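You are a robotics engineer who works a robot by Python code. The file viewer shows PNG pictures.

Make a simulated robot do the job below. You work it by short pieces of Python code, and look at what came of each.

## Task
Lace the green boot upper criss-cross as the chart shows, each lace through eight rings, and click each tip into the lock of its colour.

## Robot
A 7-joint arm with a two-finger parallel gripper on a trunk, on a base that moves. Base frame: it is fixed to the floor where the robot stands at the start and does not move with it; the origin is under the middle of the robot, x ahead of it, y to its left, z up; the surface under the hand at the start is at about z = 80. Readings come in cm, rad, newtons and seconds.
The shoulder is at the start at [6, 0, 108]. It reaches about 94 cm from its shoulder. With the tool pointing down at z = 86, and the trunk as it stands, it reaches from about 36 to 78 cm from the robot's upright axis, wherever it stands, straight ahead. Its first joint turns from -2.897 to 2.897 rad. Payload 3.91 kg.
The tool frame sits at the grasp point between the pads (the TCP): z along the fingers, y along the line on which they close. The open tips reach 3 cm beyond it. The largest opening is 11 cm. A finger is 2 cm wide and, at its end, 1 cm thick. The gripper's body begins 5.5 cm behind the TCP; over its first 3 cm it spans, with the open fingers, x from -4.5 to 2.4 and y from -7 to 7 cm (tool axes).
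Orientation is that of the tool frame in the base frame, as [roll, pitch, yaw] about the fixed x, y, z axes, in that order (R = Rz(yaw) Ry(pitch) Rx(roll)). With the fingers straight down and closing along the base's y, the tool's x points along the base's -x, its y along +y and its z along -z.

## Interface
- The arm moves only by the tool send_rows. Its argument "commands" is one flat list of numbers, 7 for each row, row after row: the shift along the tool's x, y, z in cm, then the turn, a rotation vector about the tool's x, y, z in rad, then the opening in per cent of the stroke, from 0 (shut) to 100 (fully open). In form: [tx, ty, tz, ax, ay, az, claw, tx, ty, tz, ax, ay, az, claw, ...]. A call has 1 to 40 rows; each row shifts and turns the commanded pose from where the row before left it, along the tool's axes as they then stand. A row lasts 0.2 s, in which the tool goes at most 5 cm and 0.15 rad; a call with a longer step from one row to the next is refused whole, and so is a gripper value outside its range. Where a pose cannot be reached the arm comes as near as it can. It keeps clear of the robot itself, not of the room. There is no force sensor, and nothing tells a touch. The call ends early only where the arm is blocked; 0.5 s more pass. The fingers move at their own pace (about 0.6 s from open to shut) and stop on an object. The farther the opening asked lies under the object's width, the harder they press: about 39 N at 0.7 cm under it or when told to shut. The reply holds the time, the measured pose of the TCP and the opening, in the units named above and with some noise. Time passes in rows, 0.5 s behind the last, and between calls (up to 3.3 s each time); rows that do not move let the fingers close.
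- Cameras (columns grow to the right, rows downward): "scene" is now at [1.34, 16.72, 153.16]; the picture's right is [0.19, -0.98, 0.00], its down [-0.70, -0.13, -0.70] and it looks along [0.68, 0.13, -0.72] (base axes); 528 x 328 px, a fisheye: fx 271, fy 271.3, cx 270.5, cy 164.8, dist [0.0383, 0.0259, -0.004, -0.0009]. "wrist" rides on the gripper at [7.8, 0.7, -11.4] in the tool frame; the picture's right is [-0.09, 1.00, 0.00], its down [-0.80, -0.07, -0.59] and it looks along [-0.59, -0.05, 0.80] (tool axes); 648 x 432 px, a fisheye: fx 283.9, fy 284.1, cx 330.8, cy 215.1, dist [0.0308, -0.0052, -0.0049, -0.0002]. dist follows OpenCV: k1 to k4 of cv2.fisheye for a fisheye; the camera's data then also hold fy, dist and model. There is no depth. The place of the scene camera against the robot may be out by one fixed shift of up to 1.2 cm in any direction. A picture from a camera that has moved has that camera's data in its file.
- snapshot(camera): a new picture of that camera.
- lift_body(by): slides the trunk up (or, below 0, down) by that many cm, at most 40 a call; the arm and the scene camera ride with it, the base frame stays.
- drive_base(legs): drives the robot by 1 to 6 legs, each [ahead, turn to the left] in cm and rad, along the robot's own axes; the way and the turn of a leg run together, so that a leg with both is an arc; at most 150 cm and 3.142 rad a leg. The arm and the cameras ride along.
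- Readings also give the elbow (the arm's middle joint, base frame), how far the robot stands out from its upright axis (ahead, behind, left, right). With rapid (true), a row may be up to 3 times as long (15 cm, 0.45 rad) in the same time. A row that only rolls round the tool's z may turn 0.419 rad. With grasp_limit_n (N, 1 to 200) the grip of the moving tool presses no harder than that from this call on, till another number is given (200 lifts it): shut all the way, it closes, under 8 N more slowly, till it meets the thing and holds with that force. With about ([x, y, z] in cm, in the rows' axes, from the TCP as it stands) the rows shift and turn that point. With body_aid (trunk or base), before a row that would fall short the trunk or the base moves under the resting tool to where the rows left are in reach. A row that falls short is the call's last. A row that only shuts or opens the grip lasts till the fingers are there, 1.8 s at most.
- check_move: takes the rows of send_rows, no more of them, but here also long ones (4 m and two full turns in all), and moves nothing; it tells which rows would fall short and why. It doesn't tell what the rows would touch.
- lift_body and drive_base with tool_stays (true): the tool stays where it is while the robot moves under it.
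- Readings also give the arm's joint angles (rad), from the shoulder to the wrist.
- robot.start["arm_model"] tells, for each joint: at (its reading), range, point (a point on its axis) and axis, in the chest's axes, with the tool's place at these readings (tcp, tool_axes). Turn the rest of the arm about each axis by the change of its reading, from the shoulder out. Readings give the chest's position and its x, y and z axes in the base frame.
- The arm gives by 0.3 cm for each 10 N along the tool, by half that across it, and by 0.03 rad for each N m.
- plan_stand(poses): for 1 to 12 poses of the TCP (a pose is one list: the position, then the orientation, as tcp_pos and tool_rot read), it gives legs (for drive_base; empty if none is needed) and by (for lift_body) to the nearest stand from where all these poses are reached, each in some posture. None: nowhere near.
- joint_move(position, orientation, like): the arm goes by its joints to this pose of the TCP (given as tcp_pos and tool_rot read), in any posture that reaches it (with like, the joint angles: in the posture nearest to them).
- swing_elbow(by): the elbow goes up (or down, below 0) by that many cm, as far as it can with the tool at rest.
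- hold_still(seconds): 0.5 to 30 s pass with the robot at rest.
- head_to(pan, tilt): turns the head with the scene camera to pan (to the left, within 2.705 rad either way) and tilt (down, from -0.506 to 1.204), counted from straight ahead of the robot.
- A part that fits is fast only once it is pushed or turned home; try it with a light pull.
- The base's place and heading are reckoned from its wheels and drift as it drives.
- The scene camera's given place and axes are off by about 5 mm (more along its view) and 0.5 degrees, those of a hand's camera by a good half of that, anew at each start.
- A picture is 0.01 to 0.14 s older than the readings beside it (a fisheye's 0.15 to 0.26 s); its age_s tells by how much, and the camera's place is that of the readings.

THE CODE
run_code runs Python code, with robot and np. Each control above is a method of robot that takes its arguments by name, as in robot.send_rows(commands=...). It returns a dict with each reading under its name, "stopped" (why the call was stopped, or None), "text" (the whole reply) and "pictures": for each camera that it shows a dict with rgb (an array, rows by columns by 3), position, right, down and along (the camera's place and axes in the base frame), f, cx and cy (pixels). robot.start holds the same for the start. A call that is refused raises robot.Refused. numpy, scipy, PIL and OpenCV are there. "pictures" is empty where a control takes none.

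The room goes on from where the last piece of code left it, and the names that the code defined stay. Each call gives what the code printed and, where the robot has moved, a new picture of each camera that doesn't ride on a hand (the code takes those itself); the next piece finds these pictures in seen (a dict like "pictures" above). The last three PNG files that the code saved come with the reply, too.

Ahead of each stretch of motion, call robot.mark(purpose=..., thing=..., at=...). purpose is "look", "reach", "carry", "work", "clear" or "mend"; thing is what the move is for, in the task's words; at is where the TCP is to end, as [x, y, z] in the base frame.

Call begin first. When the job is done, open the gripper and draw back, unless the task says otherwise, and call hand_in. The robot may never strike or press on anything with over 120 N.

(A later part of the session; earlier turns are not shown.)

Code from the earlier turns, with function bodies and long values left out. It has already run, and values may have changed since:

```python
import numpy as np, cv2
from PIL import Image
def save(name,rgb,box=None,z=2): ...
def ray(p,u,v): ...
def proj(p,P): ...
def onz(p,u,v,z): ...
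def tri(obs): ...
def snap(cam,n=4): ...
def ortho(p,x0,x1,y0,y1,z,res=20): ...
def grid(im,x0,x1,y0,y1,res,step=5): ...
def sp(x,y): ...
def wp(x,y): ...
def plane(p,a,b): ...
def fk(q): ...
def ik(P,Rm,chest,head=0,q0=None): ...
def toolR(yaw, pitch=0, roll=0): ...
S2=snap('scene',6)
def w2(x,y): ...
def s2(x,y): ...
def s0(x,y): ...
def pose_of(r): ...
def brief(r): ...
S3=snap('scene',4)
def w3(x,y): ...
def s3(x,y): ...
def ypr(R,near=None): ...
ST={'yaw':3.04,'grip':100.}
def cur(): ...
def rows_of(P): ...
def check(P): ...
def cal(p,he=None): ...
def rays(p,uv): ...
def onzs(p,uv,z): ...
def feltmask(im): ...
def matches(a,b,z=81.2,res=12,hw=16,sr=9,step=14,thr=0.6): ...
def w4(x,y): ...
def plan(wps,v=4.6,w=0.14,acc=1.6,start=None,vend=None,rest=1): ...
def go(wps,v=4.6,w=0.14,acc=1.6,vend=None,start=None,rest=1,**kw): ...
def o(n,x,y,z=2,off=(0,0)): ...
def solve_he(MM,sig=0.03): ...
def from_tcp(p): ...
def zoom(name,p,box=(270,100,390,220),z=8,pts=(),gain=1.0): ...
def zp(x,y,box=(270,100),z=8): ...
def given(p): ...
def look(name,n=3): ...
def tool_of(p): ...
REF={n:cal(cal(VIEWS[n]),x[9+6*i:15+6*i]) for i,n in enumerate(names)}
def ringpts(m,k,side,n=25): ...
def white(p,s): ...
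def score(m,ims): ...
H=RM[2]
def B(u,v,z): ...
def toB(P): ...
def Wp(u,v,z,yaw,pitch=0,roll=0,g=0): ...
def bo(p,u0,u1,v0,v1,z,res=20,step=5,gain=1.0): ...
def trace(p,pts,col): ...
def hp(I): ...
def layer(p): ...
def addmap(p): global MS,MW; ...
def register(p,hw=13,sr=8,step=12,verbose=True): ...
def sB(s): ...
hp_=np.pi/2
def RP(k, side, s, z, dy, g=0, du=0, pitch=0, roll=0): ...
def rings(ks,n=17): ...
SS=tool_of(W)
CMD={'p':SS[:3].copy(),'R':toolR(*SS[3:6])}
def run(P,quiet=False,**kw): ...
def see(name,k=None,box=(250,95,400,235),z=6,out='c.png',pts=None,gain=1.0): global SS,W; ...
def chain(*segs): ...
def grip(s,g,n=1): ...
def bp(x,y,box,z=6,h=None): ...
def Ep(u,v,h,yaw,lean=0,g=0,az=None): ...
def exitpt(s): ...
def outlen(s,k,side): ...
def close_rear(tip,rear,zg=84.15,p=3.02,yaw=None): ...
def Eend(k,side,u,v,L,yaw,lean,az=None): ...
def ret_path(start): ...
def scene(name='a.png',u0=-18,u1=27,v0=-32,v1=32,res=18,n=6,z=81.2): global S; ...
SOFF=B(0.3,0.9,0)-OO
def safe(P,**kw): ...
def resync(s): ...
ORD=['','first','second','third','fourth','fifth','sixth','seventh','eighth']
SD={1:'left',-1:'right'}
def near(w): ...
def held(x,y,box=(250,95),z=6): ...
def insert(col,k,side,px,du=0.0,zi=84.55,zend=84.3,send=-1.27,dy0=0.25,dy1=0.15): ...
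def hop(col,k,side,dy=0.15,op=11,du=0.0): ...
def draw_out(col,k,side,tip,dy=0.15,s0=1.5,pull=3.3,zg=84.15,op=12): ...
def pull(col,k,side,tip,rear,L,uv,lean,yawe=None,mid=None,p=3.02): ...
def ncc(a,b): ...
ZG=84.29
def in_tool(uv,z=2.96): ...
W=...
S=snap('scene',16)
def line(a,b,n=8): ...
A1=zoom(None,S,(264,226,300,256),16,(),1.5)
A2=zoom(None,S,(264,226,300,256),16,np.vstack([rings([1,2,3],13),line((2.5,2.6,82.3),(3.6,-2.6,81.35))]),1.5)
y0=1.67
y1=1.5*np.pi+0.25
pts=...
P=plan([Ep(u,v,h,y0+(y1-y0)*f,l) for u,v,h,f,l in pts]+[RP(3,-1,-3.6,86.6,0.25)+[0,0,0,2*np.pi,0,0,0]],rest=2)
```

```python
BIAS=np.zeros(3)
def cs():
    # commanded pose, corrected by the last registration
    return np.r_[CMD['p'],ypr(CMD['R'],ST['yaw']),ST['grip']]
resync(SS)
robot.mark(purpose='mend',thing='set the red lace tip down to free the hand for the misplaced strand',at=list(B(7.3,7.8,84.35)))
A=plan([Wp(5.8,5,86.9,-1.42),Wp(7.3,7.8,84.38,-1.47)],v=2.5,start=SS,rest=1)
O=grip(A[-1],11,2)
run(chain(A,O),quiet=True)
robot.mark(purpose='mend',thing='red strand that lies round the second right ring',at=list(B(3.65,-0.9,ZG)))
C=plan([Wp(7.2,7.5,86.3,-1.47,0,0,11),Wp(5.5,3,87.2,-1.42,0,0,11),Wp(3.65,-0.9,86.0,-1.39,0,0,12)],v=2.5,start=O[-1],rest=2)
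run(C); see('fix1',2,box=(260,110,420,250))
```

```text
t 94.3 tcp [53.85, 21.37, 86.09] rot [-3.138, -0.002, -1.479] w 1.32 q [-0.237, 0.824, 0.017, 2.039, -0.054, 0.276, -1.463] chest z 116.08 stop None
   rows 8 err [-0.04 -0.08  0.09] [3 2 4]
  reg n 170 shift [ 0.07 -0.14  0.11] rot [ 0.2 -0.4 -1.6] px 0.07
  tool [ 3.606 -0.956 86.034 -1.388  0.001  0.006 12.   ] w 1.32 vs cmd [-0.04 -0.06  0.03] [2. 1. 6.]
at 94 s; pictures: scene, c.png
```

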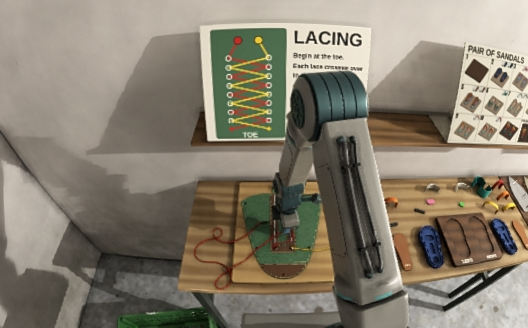

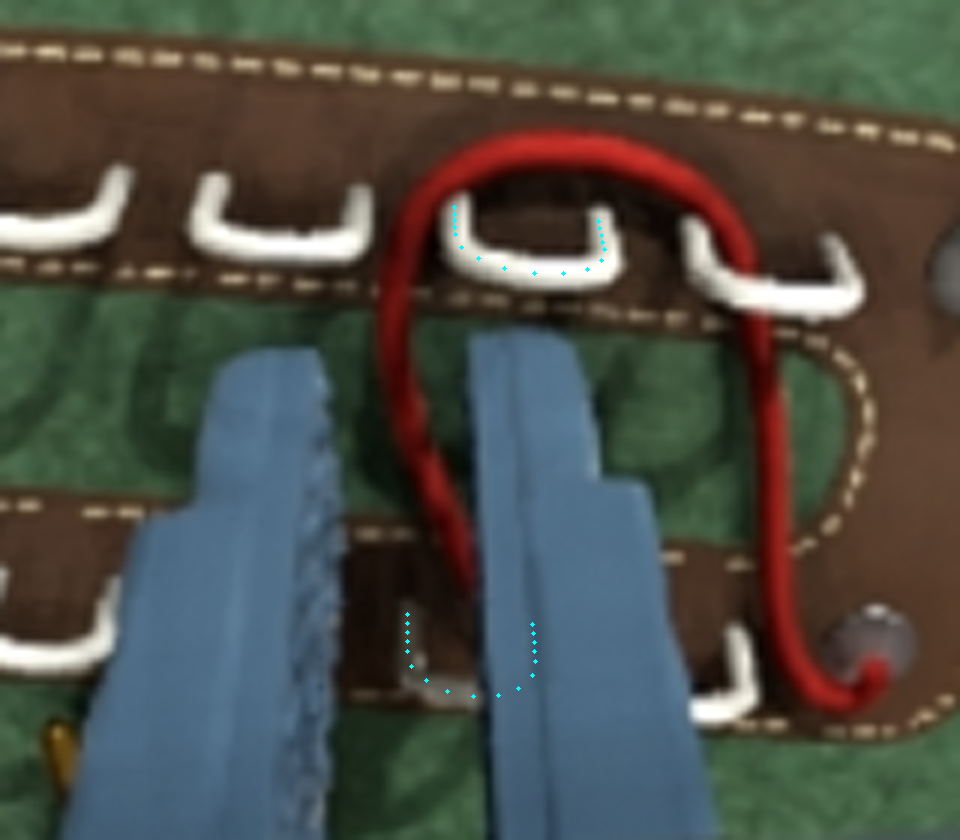

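```python
A=plan([Wp(3.65,-0.92,ZG+0.02,-1.39,0,0,12)],v=1.0,start=SS,rest=2)
G=grip(A[-1],0,2)
C=plan([Wp(3.55,-0.95,86.3,-1.42),Wp(2.9,-0.8,87.1,-1.52),Wp(1.45,-0.4,86.6,-1.72)],v=1.0,start=G[-1],rest=2)
run(chain(A,G,C)); see('fix2',2,box=(240,80,420,240))
```

```text
t 98.0 tcp [51.87, 22.03, 86.64] rot [3.14, 0.001, -1.81] w 0.26 q [-0.3, 0.794, -0.028, 2.101, 0.084, 0.25, -1.234] chest z 116.08 stop None
   rows 15 err [ 0.12 -0.12  0.04] [ 2 -1 -2]
  reg n 180 shift [ 0.01 -0.02 -0.02] rot [-0.   1.1 -4.9] px 0.07
  tool [ 1.457 -0.4   86.545 -1.714  0.    -0.002  0.   ] w 0.26 vs cmd [-0.04 -0.06 -0.03] [ 8. -1.  4.]
at 98 s; pictures: scene, c.png
```

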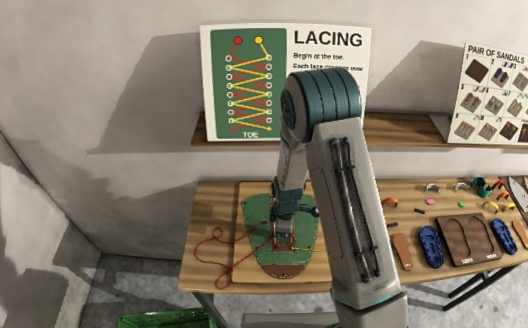

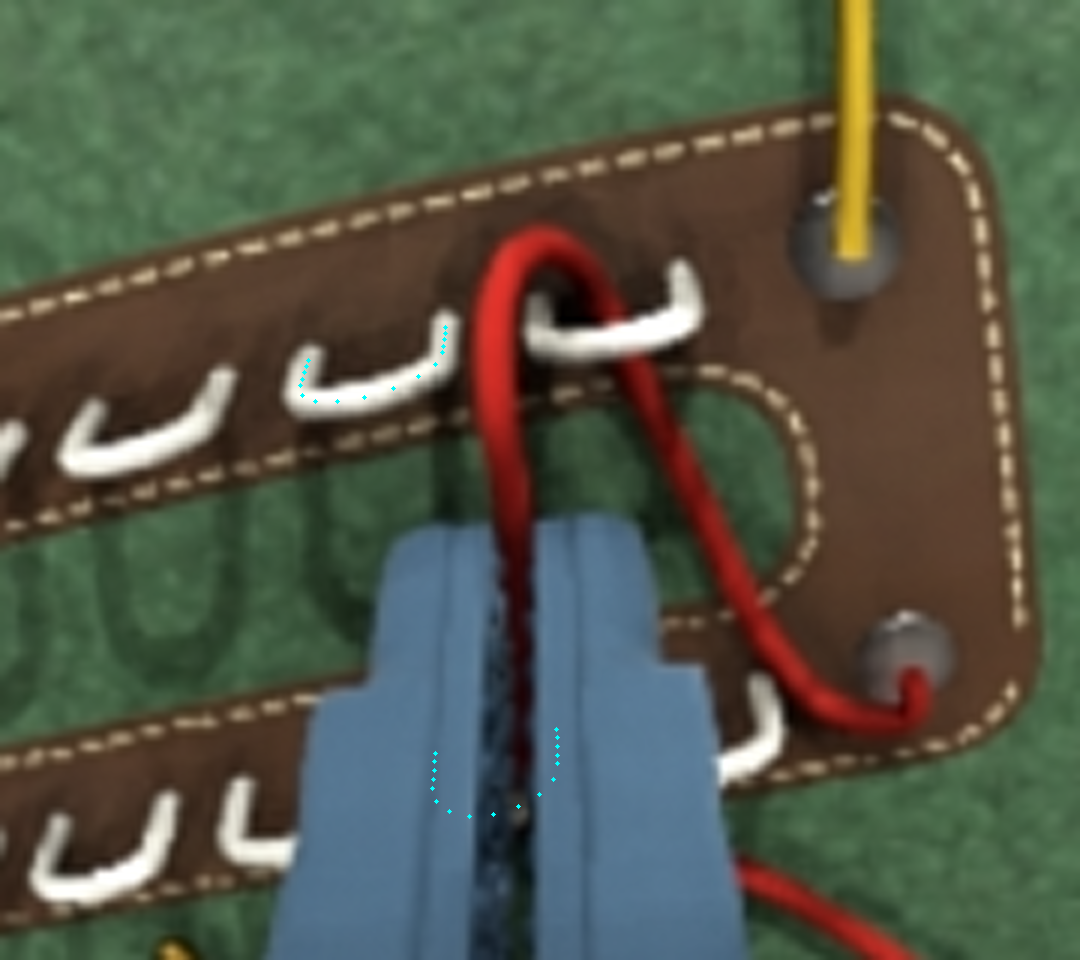

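```python
A=plan([Wp(1.55,-0.15,85.3,-1.74),Wp(1.65,0.1,84.42,-1.74)],v=1.0,start=SS,rest=2)
O=grip(A[-1],9,2)
C=plan([Wp(1.65,0.1,86.0,-1.74,0,0,9),Wp(2.8,1.5,87.2,-1.68,0,0,11)],v=1.6,start=O[-1],rest=2)
run(chain(A,O,C)); see('fix3',None,box=(220,70,440,256),z=5)
Image.fromarray(bo(W,-5,11,-8,11,81.3,50,1)).save('a.png')
```

```text
t 101.8 tcp [53.36, 23.88, 87.1] rot [3.14, -0.002, -1.774] w 1.37 q [-0.332, 0.796, -0.028, 2.044, 0.065, 0.304, -1.218] chest z 116.08 stop None
   rows 13 err [ 0.09 -0.04 -0.1 ] [-2  2 -2]
  reg n 174 shift [0.03 0.07 0.19] rot [-0.3  0.2 -1.4] px 0.09
  tool [ 2.843  1.425 87.182 -1.683  0.    -0.001 11.   ] w 1.37 vs cmd [-0.02 -0.12 -0.05] [ 5. -0.  4.]
at 102 s; pictures: scene, c.png, a.png
```

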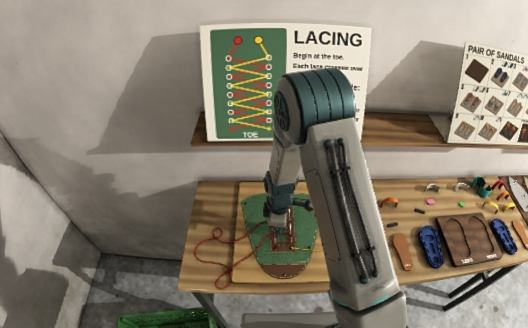

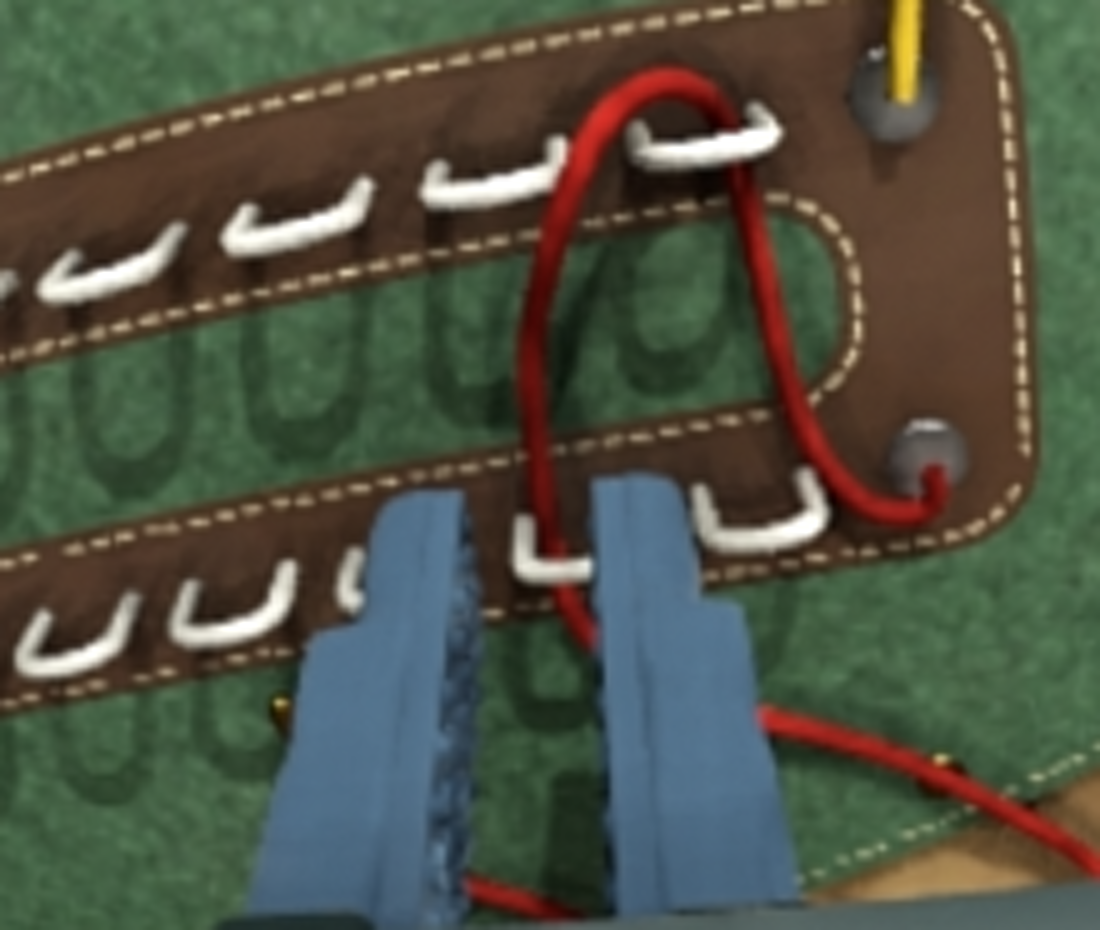

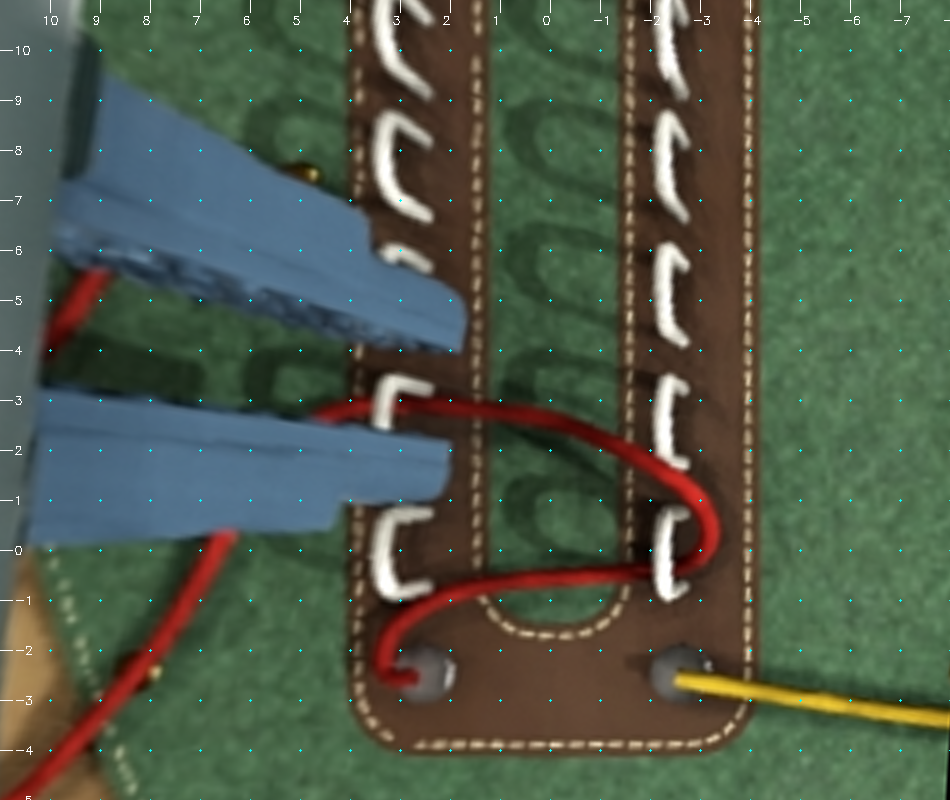

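```python
robot.mark(purpose='reach',thing='red lace tip',at=list(B(7.2,7.7,ZG)))
go([Wp(5.5,5.5,87.0,-1.53,0,0,12),Wp(7.15,7.75,85.0,-1.44,0,0,13)],v=2.5,start=SS,rest=2)
see('red3p')
```

```text
t 103.4 tcp [58.28, 29.8, 84.98] rot [3.138, -0.005, -1.537] w 1.37 q [-0.421, 0.922, -0.016, 1.805, 0.021, 0.419, -1.318] chest z 116.03 stop None
   rows 7 err [ 0.11  0.06 -0.02] [-5  5 -4]
  reg n 107 shift [-0.01 -0.1   0.11] rot [-0.4 -1.5 -6.4] px 0.17
  tool [ 7.156  7.787 84.927 -1.437  0.005  0.001 13.   ] w 1.37 vs cmd [-0.04 -0.06 -0.11] [8. 6. 4.]
at 103 s; pictures: scene, c.png
```

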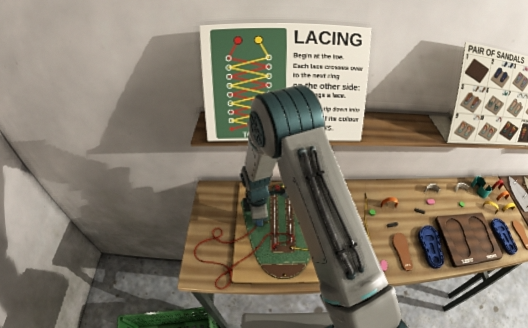

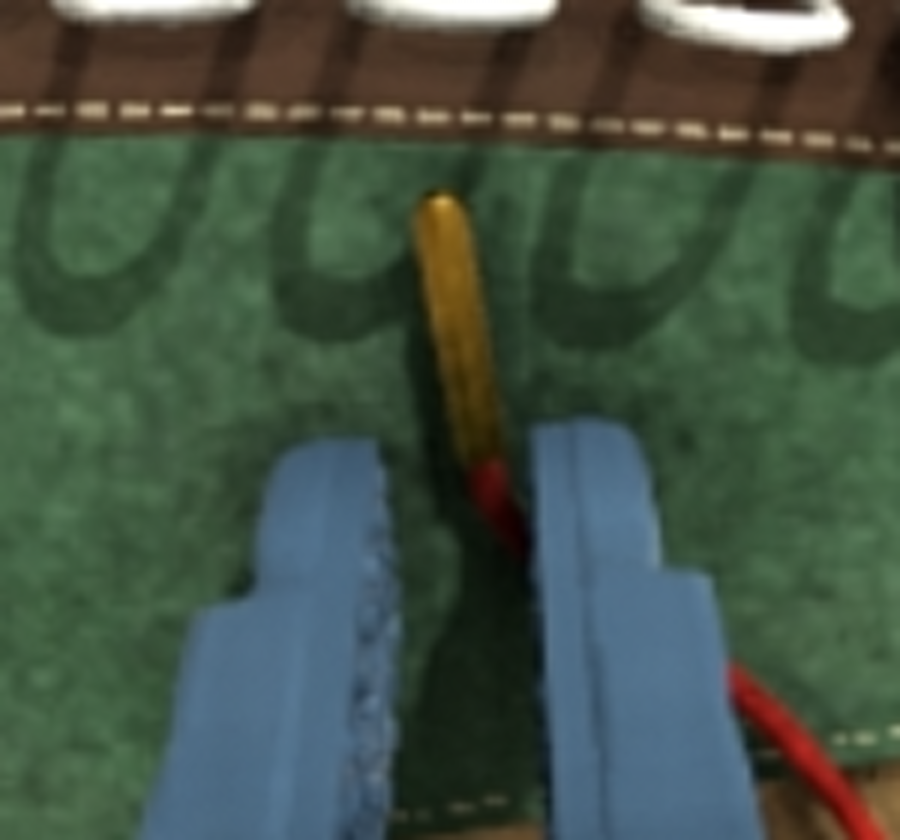

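```python
tip=bp(440,192,(250,95)); rear=bp(487,462,(250,95)); l1=bp(525,550,(250,95),6,81.31); l2=bp(735,670,(250,95),6,81.31); print(tip,rear,l1,l2)
def close_rear(tip,rear,p=3.02,yaw=None,op=None,side_shift=0.0):
    d=(tip-rear)[:2]; d/=np.linalg.norm(d); y=np.arctan2(d[1],d[0]) if yaw is None else yaw
    y+=2*np.pi*np.round((SS[3]-H-y)/(2*np.pi)); c=tip[:2]-p*d+side_shift*np.array([-d[1],d[0]])
    wps=[Wp(c[0],c[1],ZG,y,0,0,SS[6] if op is None else op)]
    if op is not None: wps=[Wp(c[0],c[1],sB(SS)[2]-0.05,y,0,0,op)]+wps
    A=plan(wps,v=0.6,start=SS,rest=2); print('grip at',sB(A[-1]))
    return chain(A,grip(A[-1],0,2))
resync(SS)
A=close_rear(tip,rear,op=20,side_shift=-0.15)
run(A,quiet=True)
robot.mark(purpose='carry',thing='red lace tip to the third right ring',at=list(RP(3,-1,-3.6,86.6,0.25)[:3]))
go([Wp(6.3,7.2,86.3,-1.35),Wp(4.3,3.8,87.0,-1.32),RP(3,-1,-3.6,86.6,0.25)],v=2.5,start=A[-1],rest=2)
see('red3a2',3); scene()
```

```text
[ 7.49   4.619 81.36 ] [ 6.917  7.437 81.36 ] [ 6.471  8.474 81.31 ] [ 4.078  9.875 81.31 ]
grip at [ 6.741  7.548 84.29  -1.37   0.     0.    20.   ]
t 107.8 tcp [54.47, 23.27, 86.68] rot [-3.142, 0.001, -1.419] w 0.44 q [-0.264, 0.817, 0.031, 2.009, -0.068, 0.316, -1.473] chest z 116.03 stop None
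   rows 8 err [-0.04  0.08  0.08] [-6 -1  0]
  reg n 170 shift [0.06 0.07 0.25] rot [-2.3 -0.9 -1.7] px 0.11
  tool [ 4.054  0.991 86.718 -1.327 -0.002  0.001  0.   ] w 0.44 vs cmd [-0.06  0.1   0.12] [-6. -2.  1.]
at 108 s; pictures: scene, c.png, a.png
```

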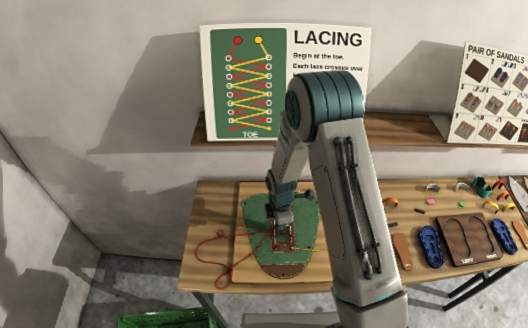

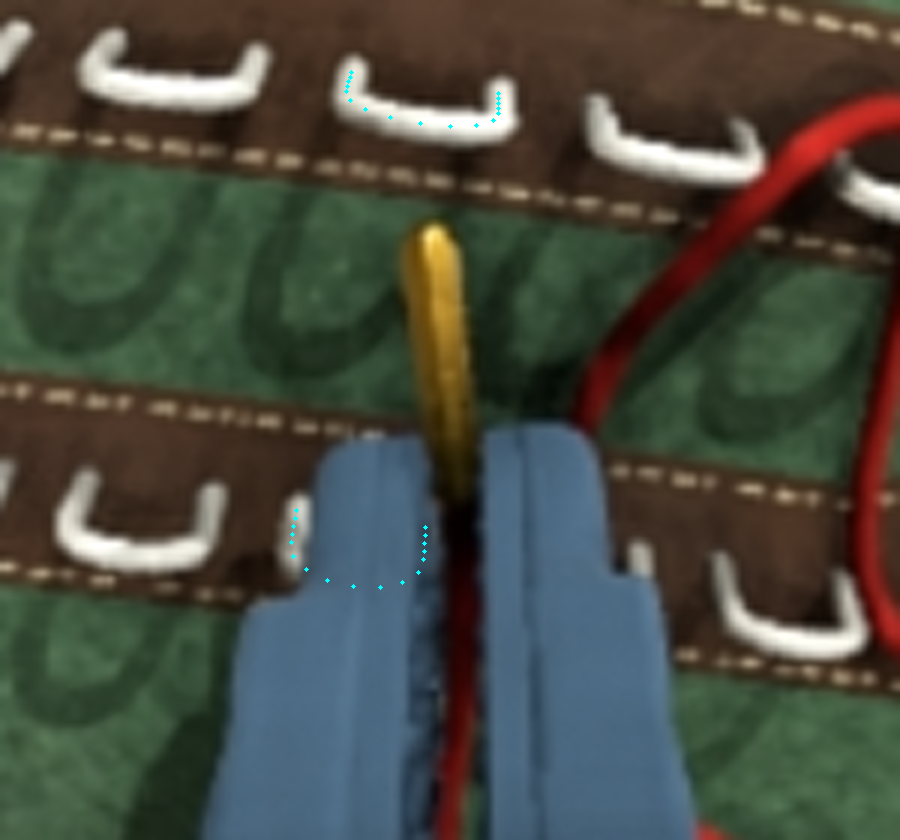

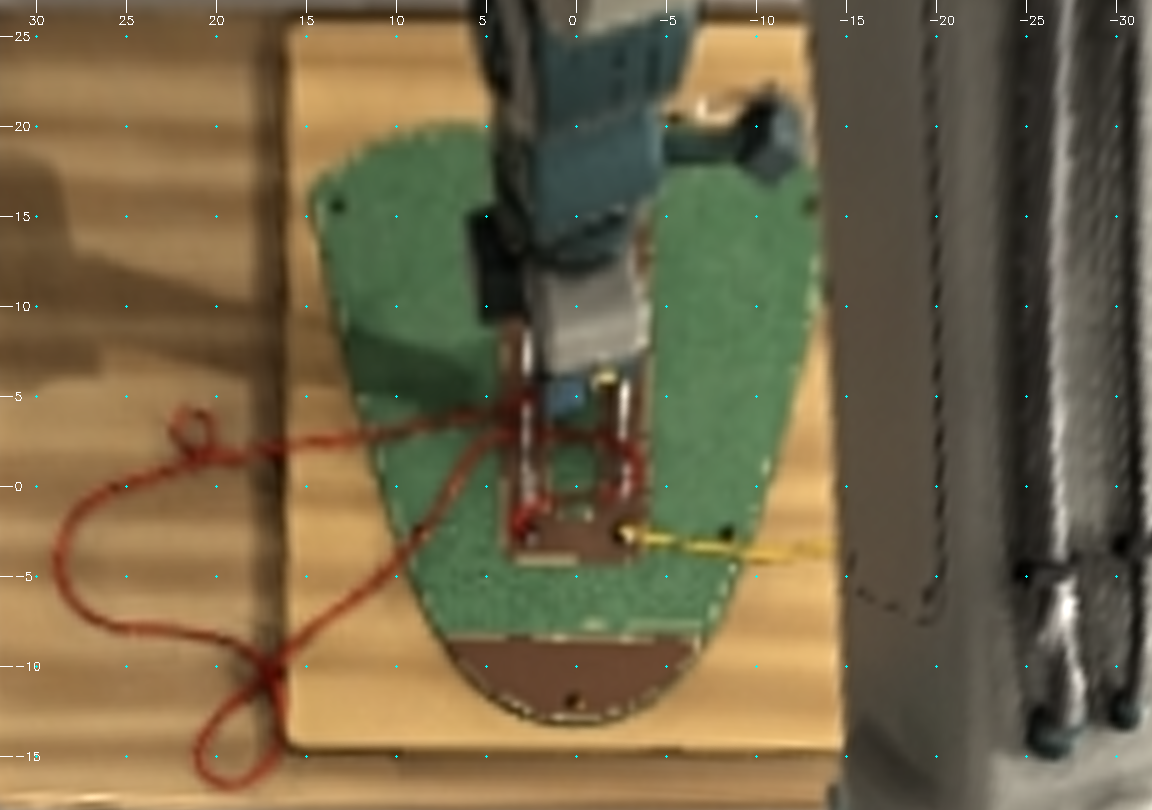

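```python
def insert(col,k,side,px,du=0.0,zi=84.78,zend=84.45,send=-1.25,dy0=0.25,dy1=0.15,margin=0.5):
    robot.mark(purpose='work',thing=f'{col} lace tip through the {ORD[k]} {SD[side]} ring',at=list(RP(k,side,send,zend,dy1)[:3]))
    s0=-(px+margin); resync(SS)
    wp_=[RP(k,side,s0,max(zi+0.35,min(zi+0.9,SS[2]-0.3)),dy0,0,du),RP(k,side,s0+0.05,zi+0.3,dy0,0,du),RP(k,side,s0+0.4,zi,dy0-0.02,0,du),RP(k,side,-2.3,zi-0.03,(dy0+dy1)/2,0,du),RP(k,side,send,zend,dy1,0,du)]
    go([near(w) for w in wp_],v=0.85,start=SS,rest=1)
    see(f'{col}{k}b',k)
def hop(col,k,side,dy=0.15,op=11,du=0.0):
    robot.mark(purpose='work',thing=f'{col} lace tip: change grip to the outer side of the ring',at=list(RP(k,side,1.5,ZG,dy)[:3]))
    resync(SS); Bq=grip(SS,op,2)
    C=plan([near(w) for w in [RP(k,side,-1.6,85.6,dy,op,du),RP(k,side,-1.4,86.5,dy,op,du),RP(k,side,0,86.75,dy,12,du),RP(k,side,1.55,86.45,dy,13,du)]],v=1.3,start=Bq[-1],rest=2)
    run(chain(Bq,C)); see(f'{col}{k}c',k,box=(260,130,400,256))
def draw_out(col,k,side,tip,dy=0.15,s0=1.5,pull=3.3,op=12):
    zg=ZG+0.03; resync(SS)
    yaw=side*(hp_-dy); d=np.array([np.cos(yaw),np.sin(yaw)]); c=np.array([2.5*(k-1),side*2.6])
    st=(tip[1]-c[1])/d[1]; du=tip[0]-(c[0]+st*d[0]); du=du*0.7
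    back=3.0-(st-s0); pull=max(pull,back+0.45); print('sticks out',round(st,2),'du',round(du,2),'back',round(back,2))
    R_=lambda *a: near(RP(k,side,*a))
    robot.mark(purpose='work',thing=f'draw the {col} lace tip out of the ring and take it by its rear end',at=list(R_(s0+pull-back,zg,dy)[:3]))
    A=plan([R_(s0,zg,dy,op,du)],v=1.1,start=SS,rest=2)
    G=grip(A[-1],0,1)
    C=plan([R_(s0+pull/2,zg+0.25,dy,0,du*0.5),R_(s0+pull,zg+0.08,dy,0)],v=1.5,start=G[-1],rest=1)
    O=grip(C[-1],op,2)
    D=plan([R_(s0+pull-back/2,zg+0.25,dy,op),R_(s0+pull-back,zg+0.1,dy,op)],v=1.5,start=O[-1],rest=2)
    run(chain(A,G,C,O,D)); see(f'{col}{k}d',k)
t=held(432,223)
insert('red',3,-1,t[0])
```

```text
held tip [3.091 0.027 2.96 ]
t 109.3 tcp [54.97, 20.62, 84.48] rot [3.141, 0.001, -1.512] w 0.44 q [-0.215, 0.874, 0.023, 1.986, -0.052, 0.283, -1.452] chest z 116.03 stop None
   rows 7 err [-0.04 -0.26  0.03] [ 1 -1 -1]
  reg n 148 shift [0.13 0.44 0.33] rot [ -0.7  10.6 -19.7] px 0.09
  tool [ 4.697 -1.02  84.642 -1.399 -0.002  0.     0.   ] w 0.44 vs cmd [-0.12  0.34  0.19] [22. -2.  0.]
at 109 s; pictures: scene, c.png
```

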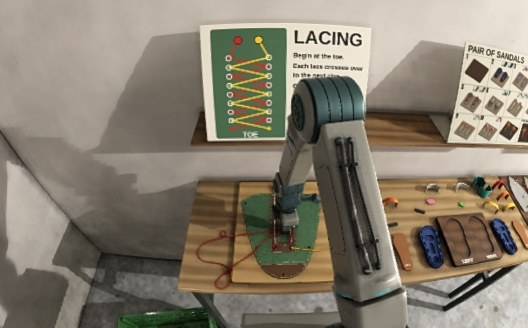

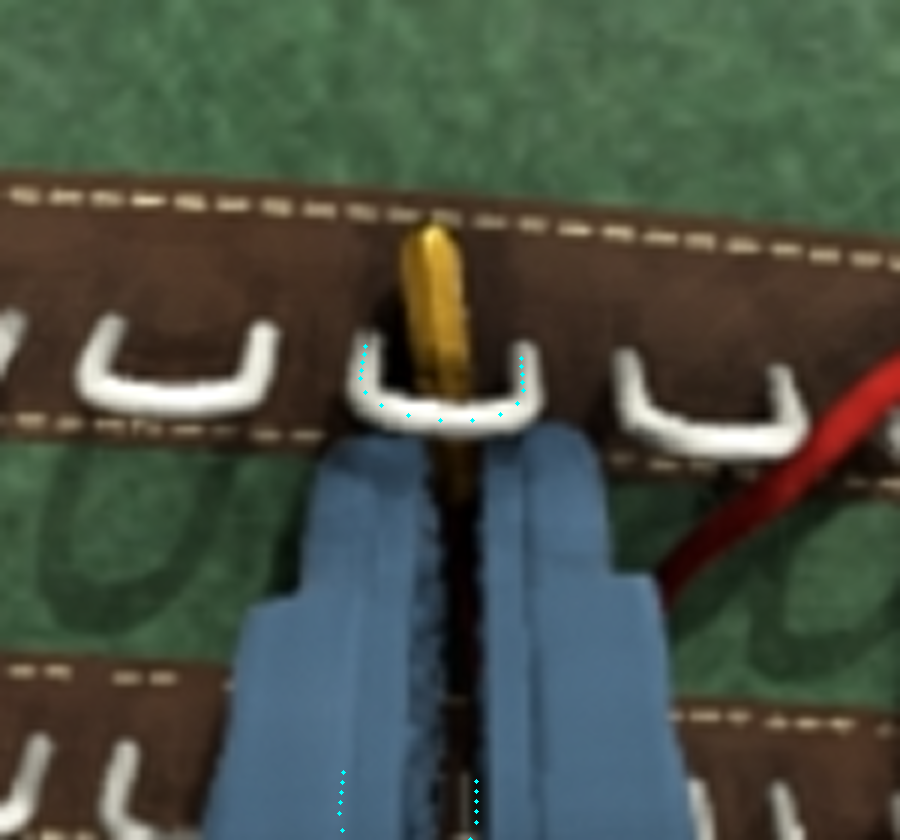

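```python
def hop(col,k,side,dy=0.15,op=11,du=0.0):
    robot.mark(purpose='work',thing=f'{col} lace tip: change grip to the outer side of the ring',at=list(RP(k,side,1.5,ZG,dy)[:3]))
    Bq=grip(cs(),op,2)
    C=plan([near(w) for w in [RP(k,side,-1.6,85.6,dy,op,du),RP(k,side,-1.45,86.5,dy,op,du),RP(k,side,0,86.75,dy,12,du),RP(k,side,1.55,86.45,dy,13,du)]],v=1.3,start=Bq[-1],rest=2)
    run(chain(Bq,C)); see(f'{col}{k}c',k,box=(260,130,400,256))
def insert(col,k,side,px,du=0.0,zi=84.78,zend=84.45,send=-1.3,dy0=0.25,dy1=0.15,margin=0.5):
    robot.mark(purpose='work',thing=f'{col} lace tip through the {ORD[k]} {SD[side]} ring',at=list(RP(k,side,send,zend,dy1)[:3]))
    s0=-(px+margin); resync(SS)
    wp_=[RP(k,side,s0,max(zi+0.35,min(zi+0.9,SS[2]-0.3)),dy0,0,du),RP(k,side,s0+0.05,zi+0.3,dy0,0,du),RP(k,side,s0+0.4,zi,dy0-0.02,0,du),RP(k,side,-2.3,zi-0.03,(dy0+dy1)/2,0,du),RP(k,side,send,zend,dy1,0,du)]
    go([near(w) for w in wp_],v=0.85,start=SS,rest=2)
    see(f'{col}{k}b',k)
hop('red',3,-1)
```

```text
t 112.0 tcp [55.22, 18.1, 86.45] rot [-3.141, 0.001, -1.512] w 1.54 q [-0.143, 0.824, 0.035, 2.007, -0.077, 0.314, -1.492] chest z 116.03 stop None
   rows 9 err [0.05 0.02 0.  ] [ 1 -1  1]
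  reg n 159 shift [-0.07 -0.01  0.05] rot [-0.2 -1.1 -0.4] px 0.08
  tool [ 5.194 -4.166 86.473 -1.42  -0.002 -0.    13.   ] w 1.54 vs cmd [-0.04 -0.03  0.02] [ 1. -2. -0.]
at 112 s; pictures: scene, c.png
```

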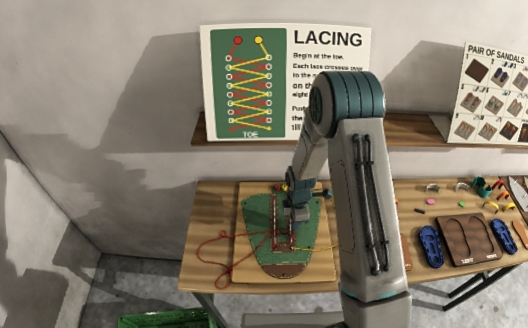

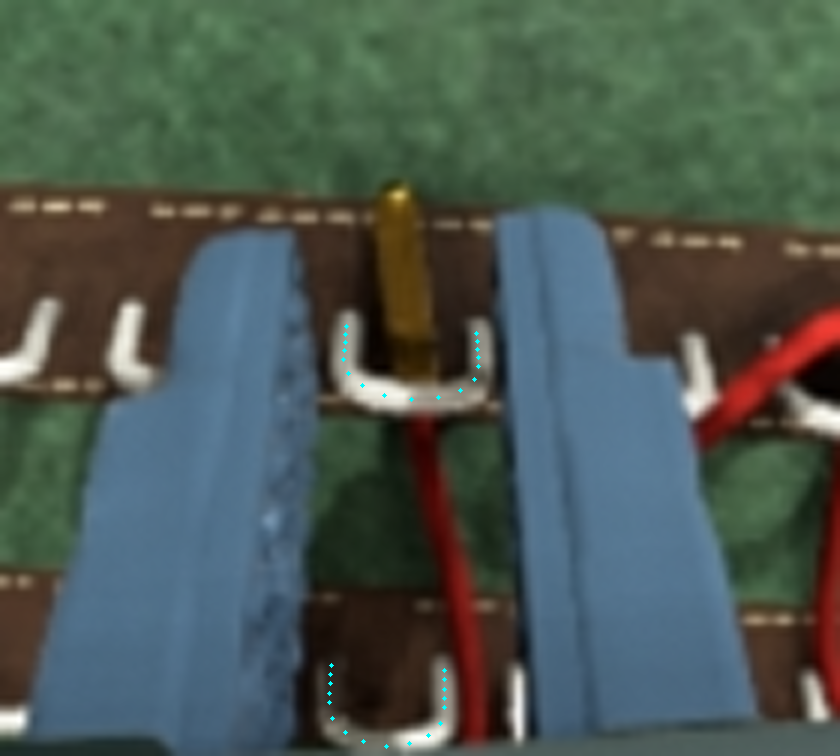

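```python
tip=bp(396,182,(260,130)); print(tip)
draw_out('red',3,-1,tip)
```

```text
[ 5.281 -4.512 81.36 ]
sticks out 1.93 du -0.01 back 2.57
t 116.5 tcp [55.16, 17.33, 84.2] rot [3.141, 0.001, -1.512] w 1.33 q [-0.147, 0.878, 0.016, 1.988, -0.035, 0.278, -1.543] chest z 116.08 stop None
   rows 17 err [-0.05 -0.07 -0.22] [ 1 -1 -1]
  reg n 127 shift [ 0.02 -0.01  0.06] rot [-0.4 -2.   0.1] px 0.08
  tool [ 5.32  -4.83  84.32  -1.42  -0.001 -0.    12.   ] w 1.33 vs cmd [-0.01 -0.02 -0.1 ] [ 0. -1. -0.]
at 116 s; pictures: scene, c.png
```

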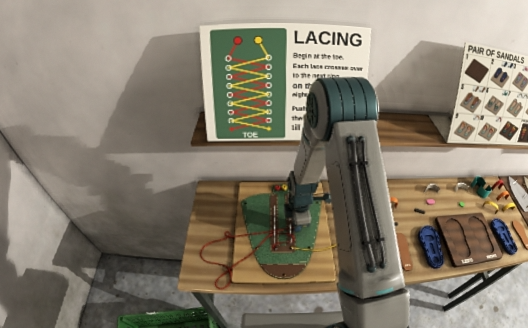

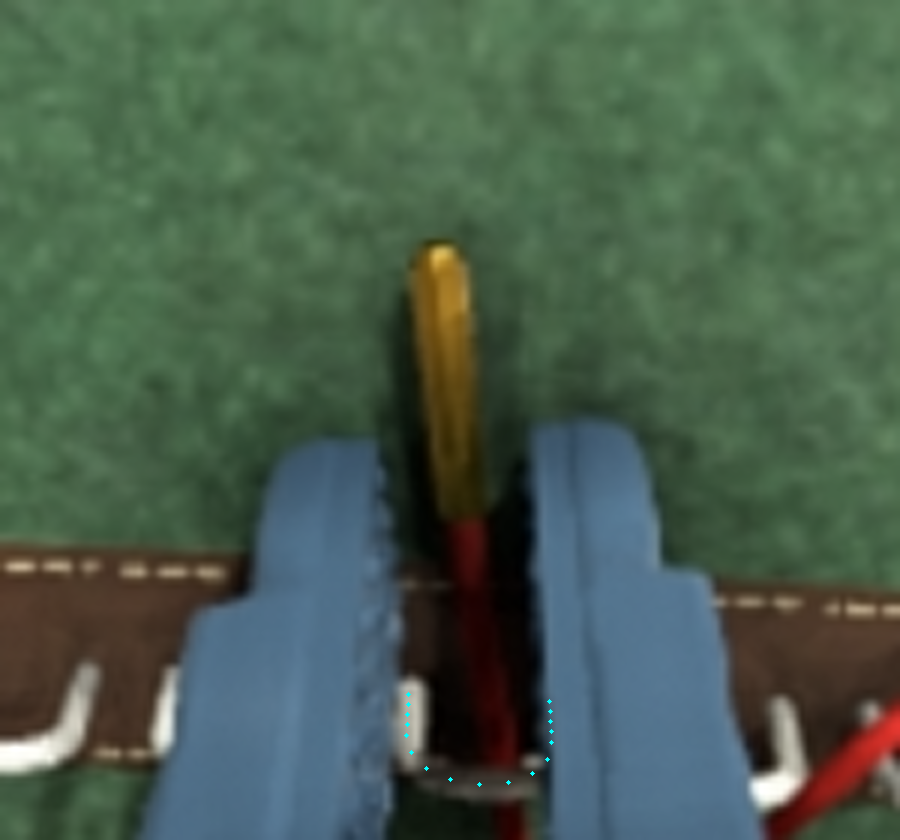

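```python
def close_rear(tip,rear,p=3.02,yaw=None,op=None,side_shift=0.0):
    d=(tip-rear)[:2]; d/=np.linalg.norm(d); y=np.arctan2(d[1],d[0]) if yaw is None else yaw
    y+=2*np.pi*np.round((SS[3]-H-y)/(2*np.pi)); c=tip[:2]-p*d+side_shift*np.array([-d[1],d[0]])
    st=SS.copy()
    if st[2]<84.36: st[2]=CMD['p'][2]
    resync(st)
    wps=[Wp(c[0],c[1],ZG+0.02,y,0,0,SS[6] if op is None else op)]
    if op is not None: wps=[Wp(c[0],c[1],sB(SS)[2]-0.05,y,0,0,op)]+wps
    A=plan(wps,v=0.6,start=st,rest=1 if SS[2]<84.4 else 2); print('grip at',sB(A[-1]))
    return chain(A,grip(A[-1],0,2))
tip=bp(438,241,(250,95)); rear=bp(465,520,(250,95)); print(tip,rear)
P=pull('red',3,-1,tip,rear,62,(-9,-17),0.35,yawe=-1.5)
if safe(P): scene()
```

```text
[ 5.692 -7.718 81.36 ] [ 5.277 -4.828 81.36 ]
grip at [ 5.262 -4.729 84.31  -1.428  0.     0.    12.   ]
every row is in reach
t 121.9 tcp [38.91, 6.02, 143.84] rot [-2.806, -0.09, -1.607] w 0.46 q [0.241, -0.386, 0.023, 1.761, 0.019, 1.419, -1.871] chest z 116.08 stop None
   rows 23 err [ 0.1   0.11 -0.03] [ 0  4 -4]
at 123 s; pictures: scene, a.png
```

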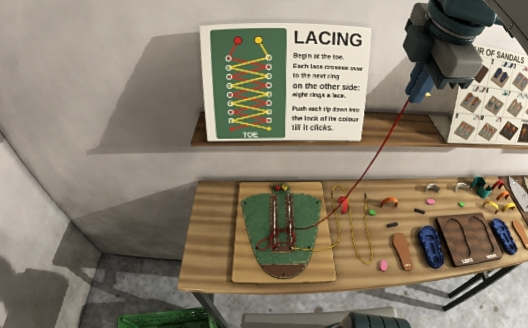

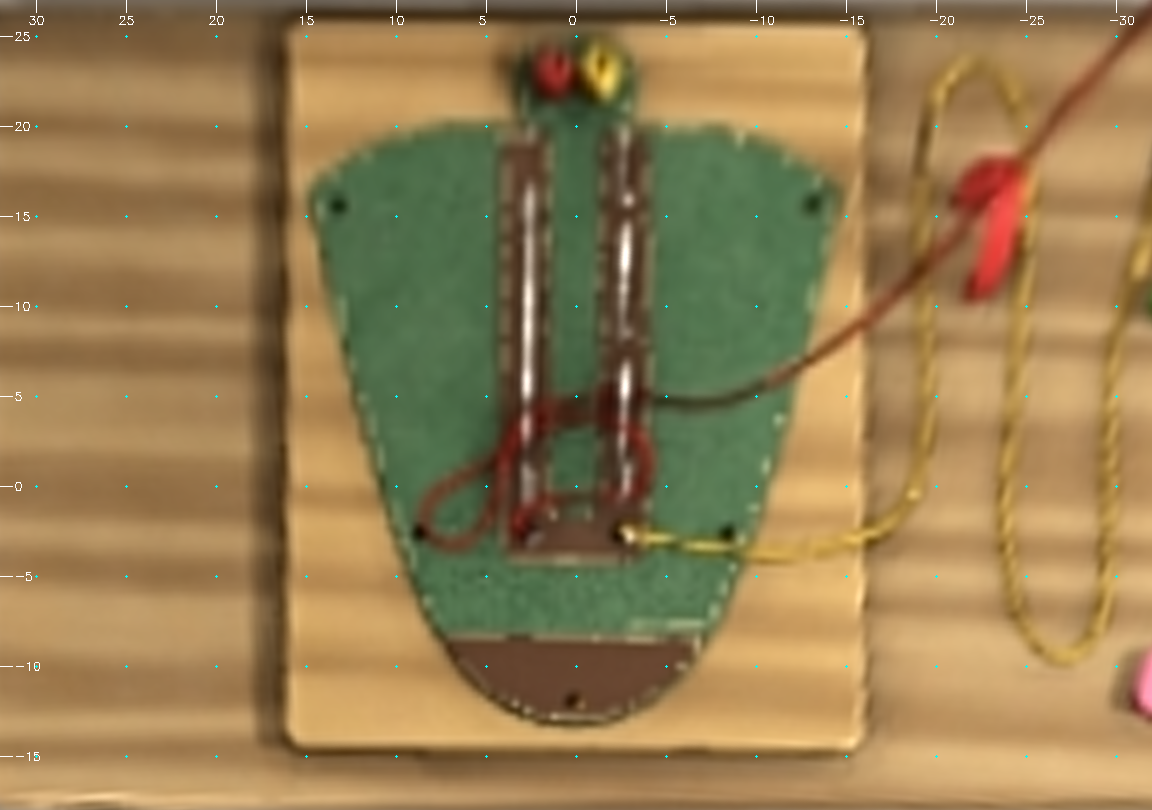

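```python
E=Eend(3,-1,-11,-17.5,72,-4.0,0.45)
P=plan([E],v=2,w=0.14,start=cs(),rest=2)
if safe(P): scene(u0=-10,u1=16,v0=-14,v1=16,res=32,n=10)
```

```text
every row is in reach
t 128.1 tcp [36.33, 7.44, 153.35] rot [2.859, 0.356, 2.139] w 0.46 q [0.483, -0.415, 0.15, 1.503, 0.115, 1.6, 0.546] chest z 116.01 stop None
   rows 22 err [0.26 0.04 0.06] [-1 -2  1]
at 130 s; pictures: scene, a.png
```

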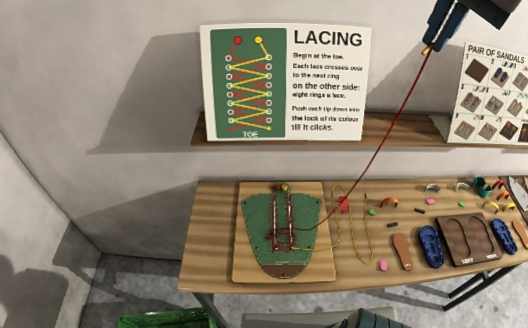

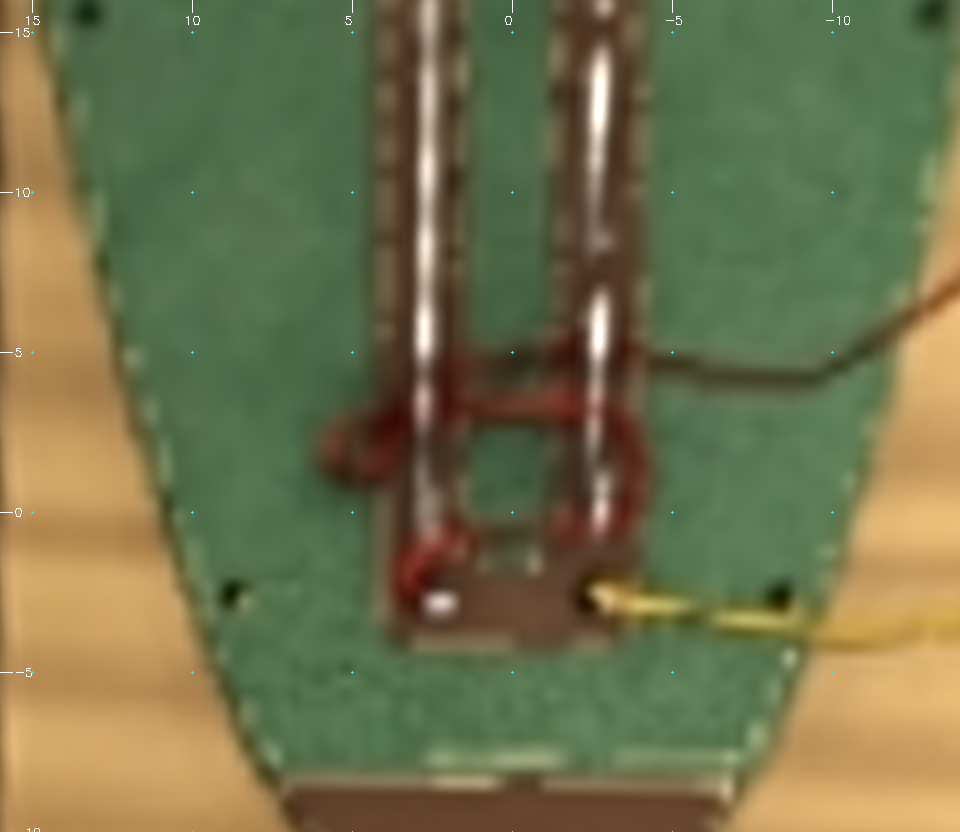

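```python
E=Eend(3,-1,-12,-18,79,-4.5,0.62)
P=plan([E],v=0.9,w=0.14,start=cs(),rest=2)
if safe(P): scene(u0=-10,u1=16,v0=-14,v1=16,res=32,n=10)
```

```text
every row is in reach
t 132.4 tcp [35.32, 7.51, 160.36] rot [2.567, 0.259, 1.613] w 0.46 q [0.269, -0.407, 0.044, 1.323, 0.014, 1.602, 1.131] chest z 116.07 stop None
   rows 11 err [0.25 0.18 0.24] [-3 -4 -3]
at 134 s; pictures: scene, a.png
```

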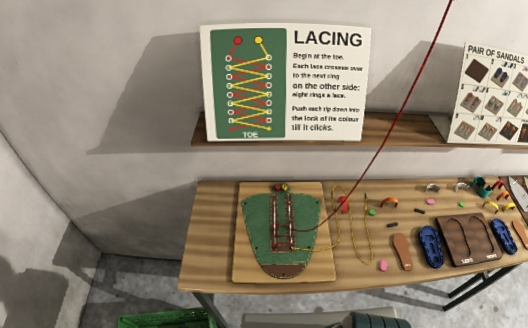

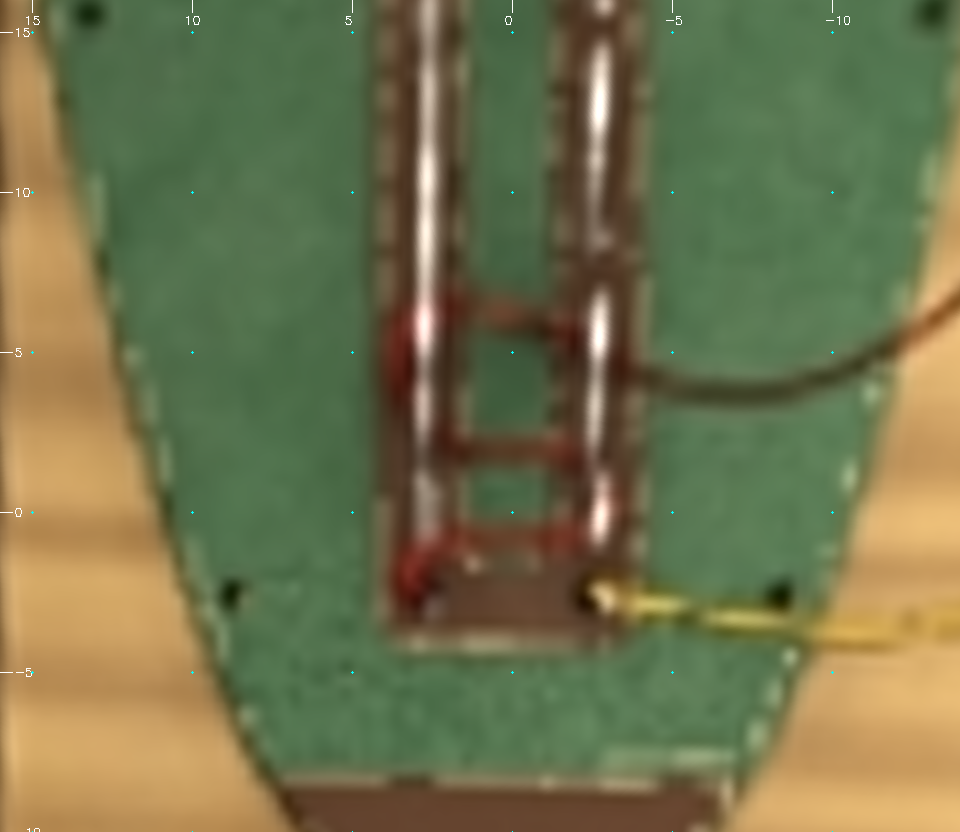

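```python
S5=snap('scene',10)
def blob(p,uv,dark=True,r=3,ch=None):
    g=p['rgb'].sum(2) if ch is None else ch(p['rgb']); u,v=int(round(uv[0])),int(round(uv[1])); w=g[v-r:v+r+1,u-r:u+r+1].astype(float)
    w=(np.median(w)-w) if dark else (w-np.median(w)); w=np.clip(w-0.35*w.max(),0,None); yy,xx=np.mgrid[-r:r+1,-r:r+1]
    return np.array([u+(w*xx).sum()/w.sum(),v+(w*yy).sum()/w.sum()])
TK={'toe':onz(REF['w4c'],*zp(995,345,(0,0),2),81.2),'R':onz(REF['w4c'],*zp(765,128,(0,0),2),81.2),'farR':onz(REF['w4c'],*zp(230,117,(0,0),2),81.2),'farL':onz(REF['w5'],*zp(1076,268,(0,0),2),81.2),'L':onz(REF['w3'],*zp(1060,297,(0,0),2),81.2)}
print({k:toB(v).round(2) for k,v in TK.items()})
TK={'toe':B(-11.3,0,81.2),'R':B(-2.1,-8.4,81.2),'L':B(-2.1,8.4,81.2),'farR':B(15.6,-13.0,81.2),'farL':B(15.6,13.0,81.2)} if False else TK
for nm,p in (('S2',S2),('S3',S3),('S5',S5)):
    q=dict(p); q['position']=p['position']+SOFF
    print(nm,[ (k,(blob(p,proj(q,X))-proj(q,X)).round(1)) for k,X in TK.items()])
ims=[zoom(None,S2,(170,70,290,135),5),zoom(None,S3,(160,5,280,70),5),zoom(None,S5,(180,90,300,155),5)]
Image.fromarray(np.vstack(ims)).save('a.png')
```

```text
{'toe': array([-11.36,  -0.38,  81.2 ]), 'R': array([-2.09, -8.5 , 81.2 ]), 'farR': array([ 15.77, -12.46,  81.2 ]), 'farL': array([15.47, 12.98, 81.2 ]), 'L': array([-2.5,  8.4, 81.2])}
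S2 [('toe', array([-2. ,  1.8])), ('R', array([0.1, 1.4])), ('farR', array([2. , 0.3])), ('farL', array([-0.6, -0.6])), ('L', array([-1.,  0.]))]
S3 [('toe', array([-2.5,  1.3])), ('R', array([-0.1,  1. ])), ('farR', array([ 2.6, -1.6])), ('farL', array([-1. , -1.1])), ('L', array([-1.5, -0.5]))]
S5 [('toe', array([-2. ,  1.7])), ('R', array([-0.3,  1.4])), ('farR', array([1.9, 0.2])), ('farL', array([-0.6, -0.3])), ('L', array([-1.2,  0.1]))]
at 134 s; pictures: a.png
```

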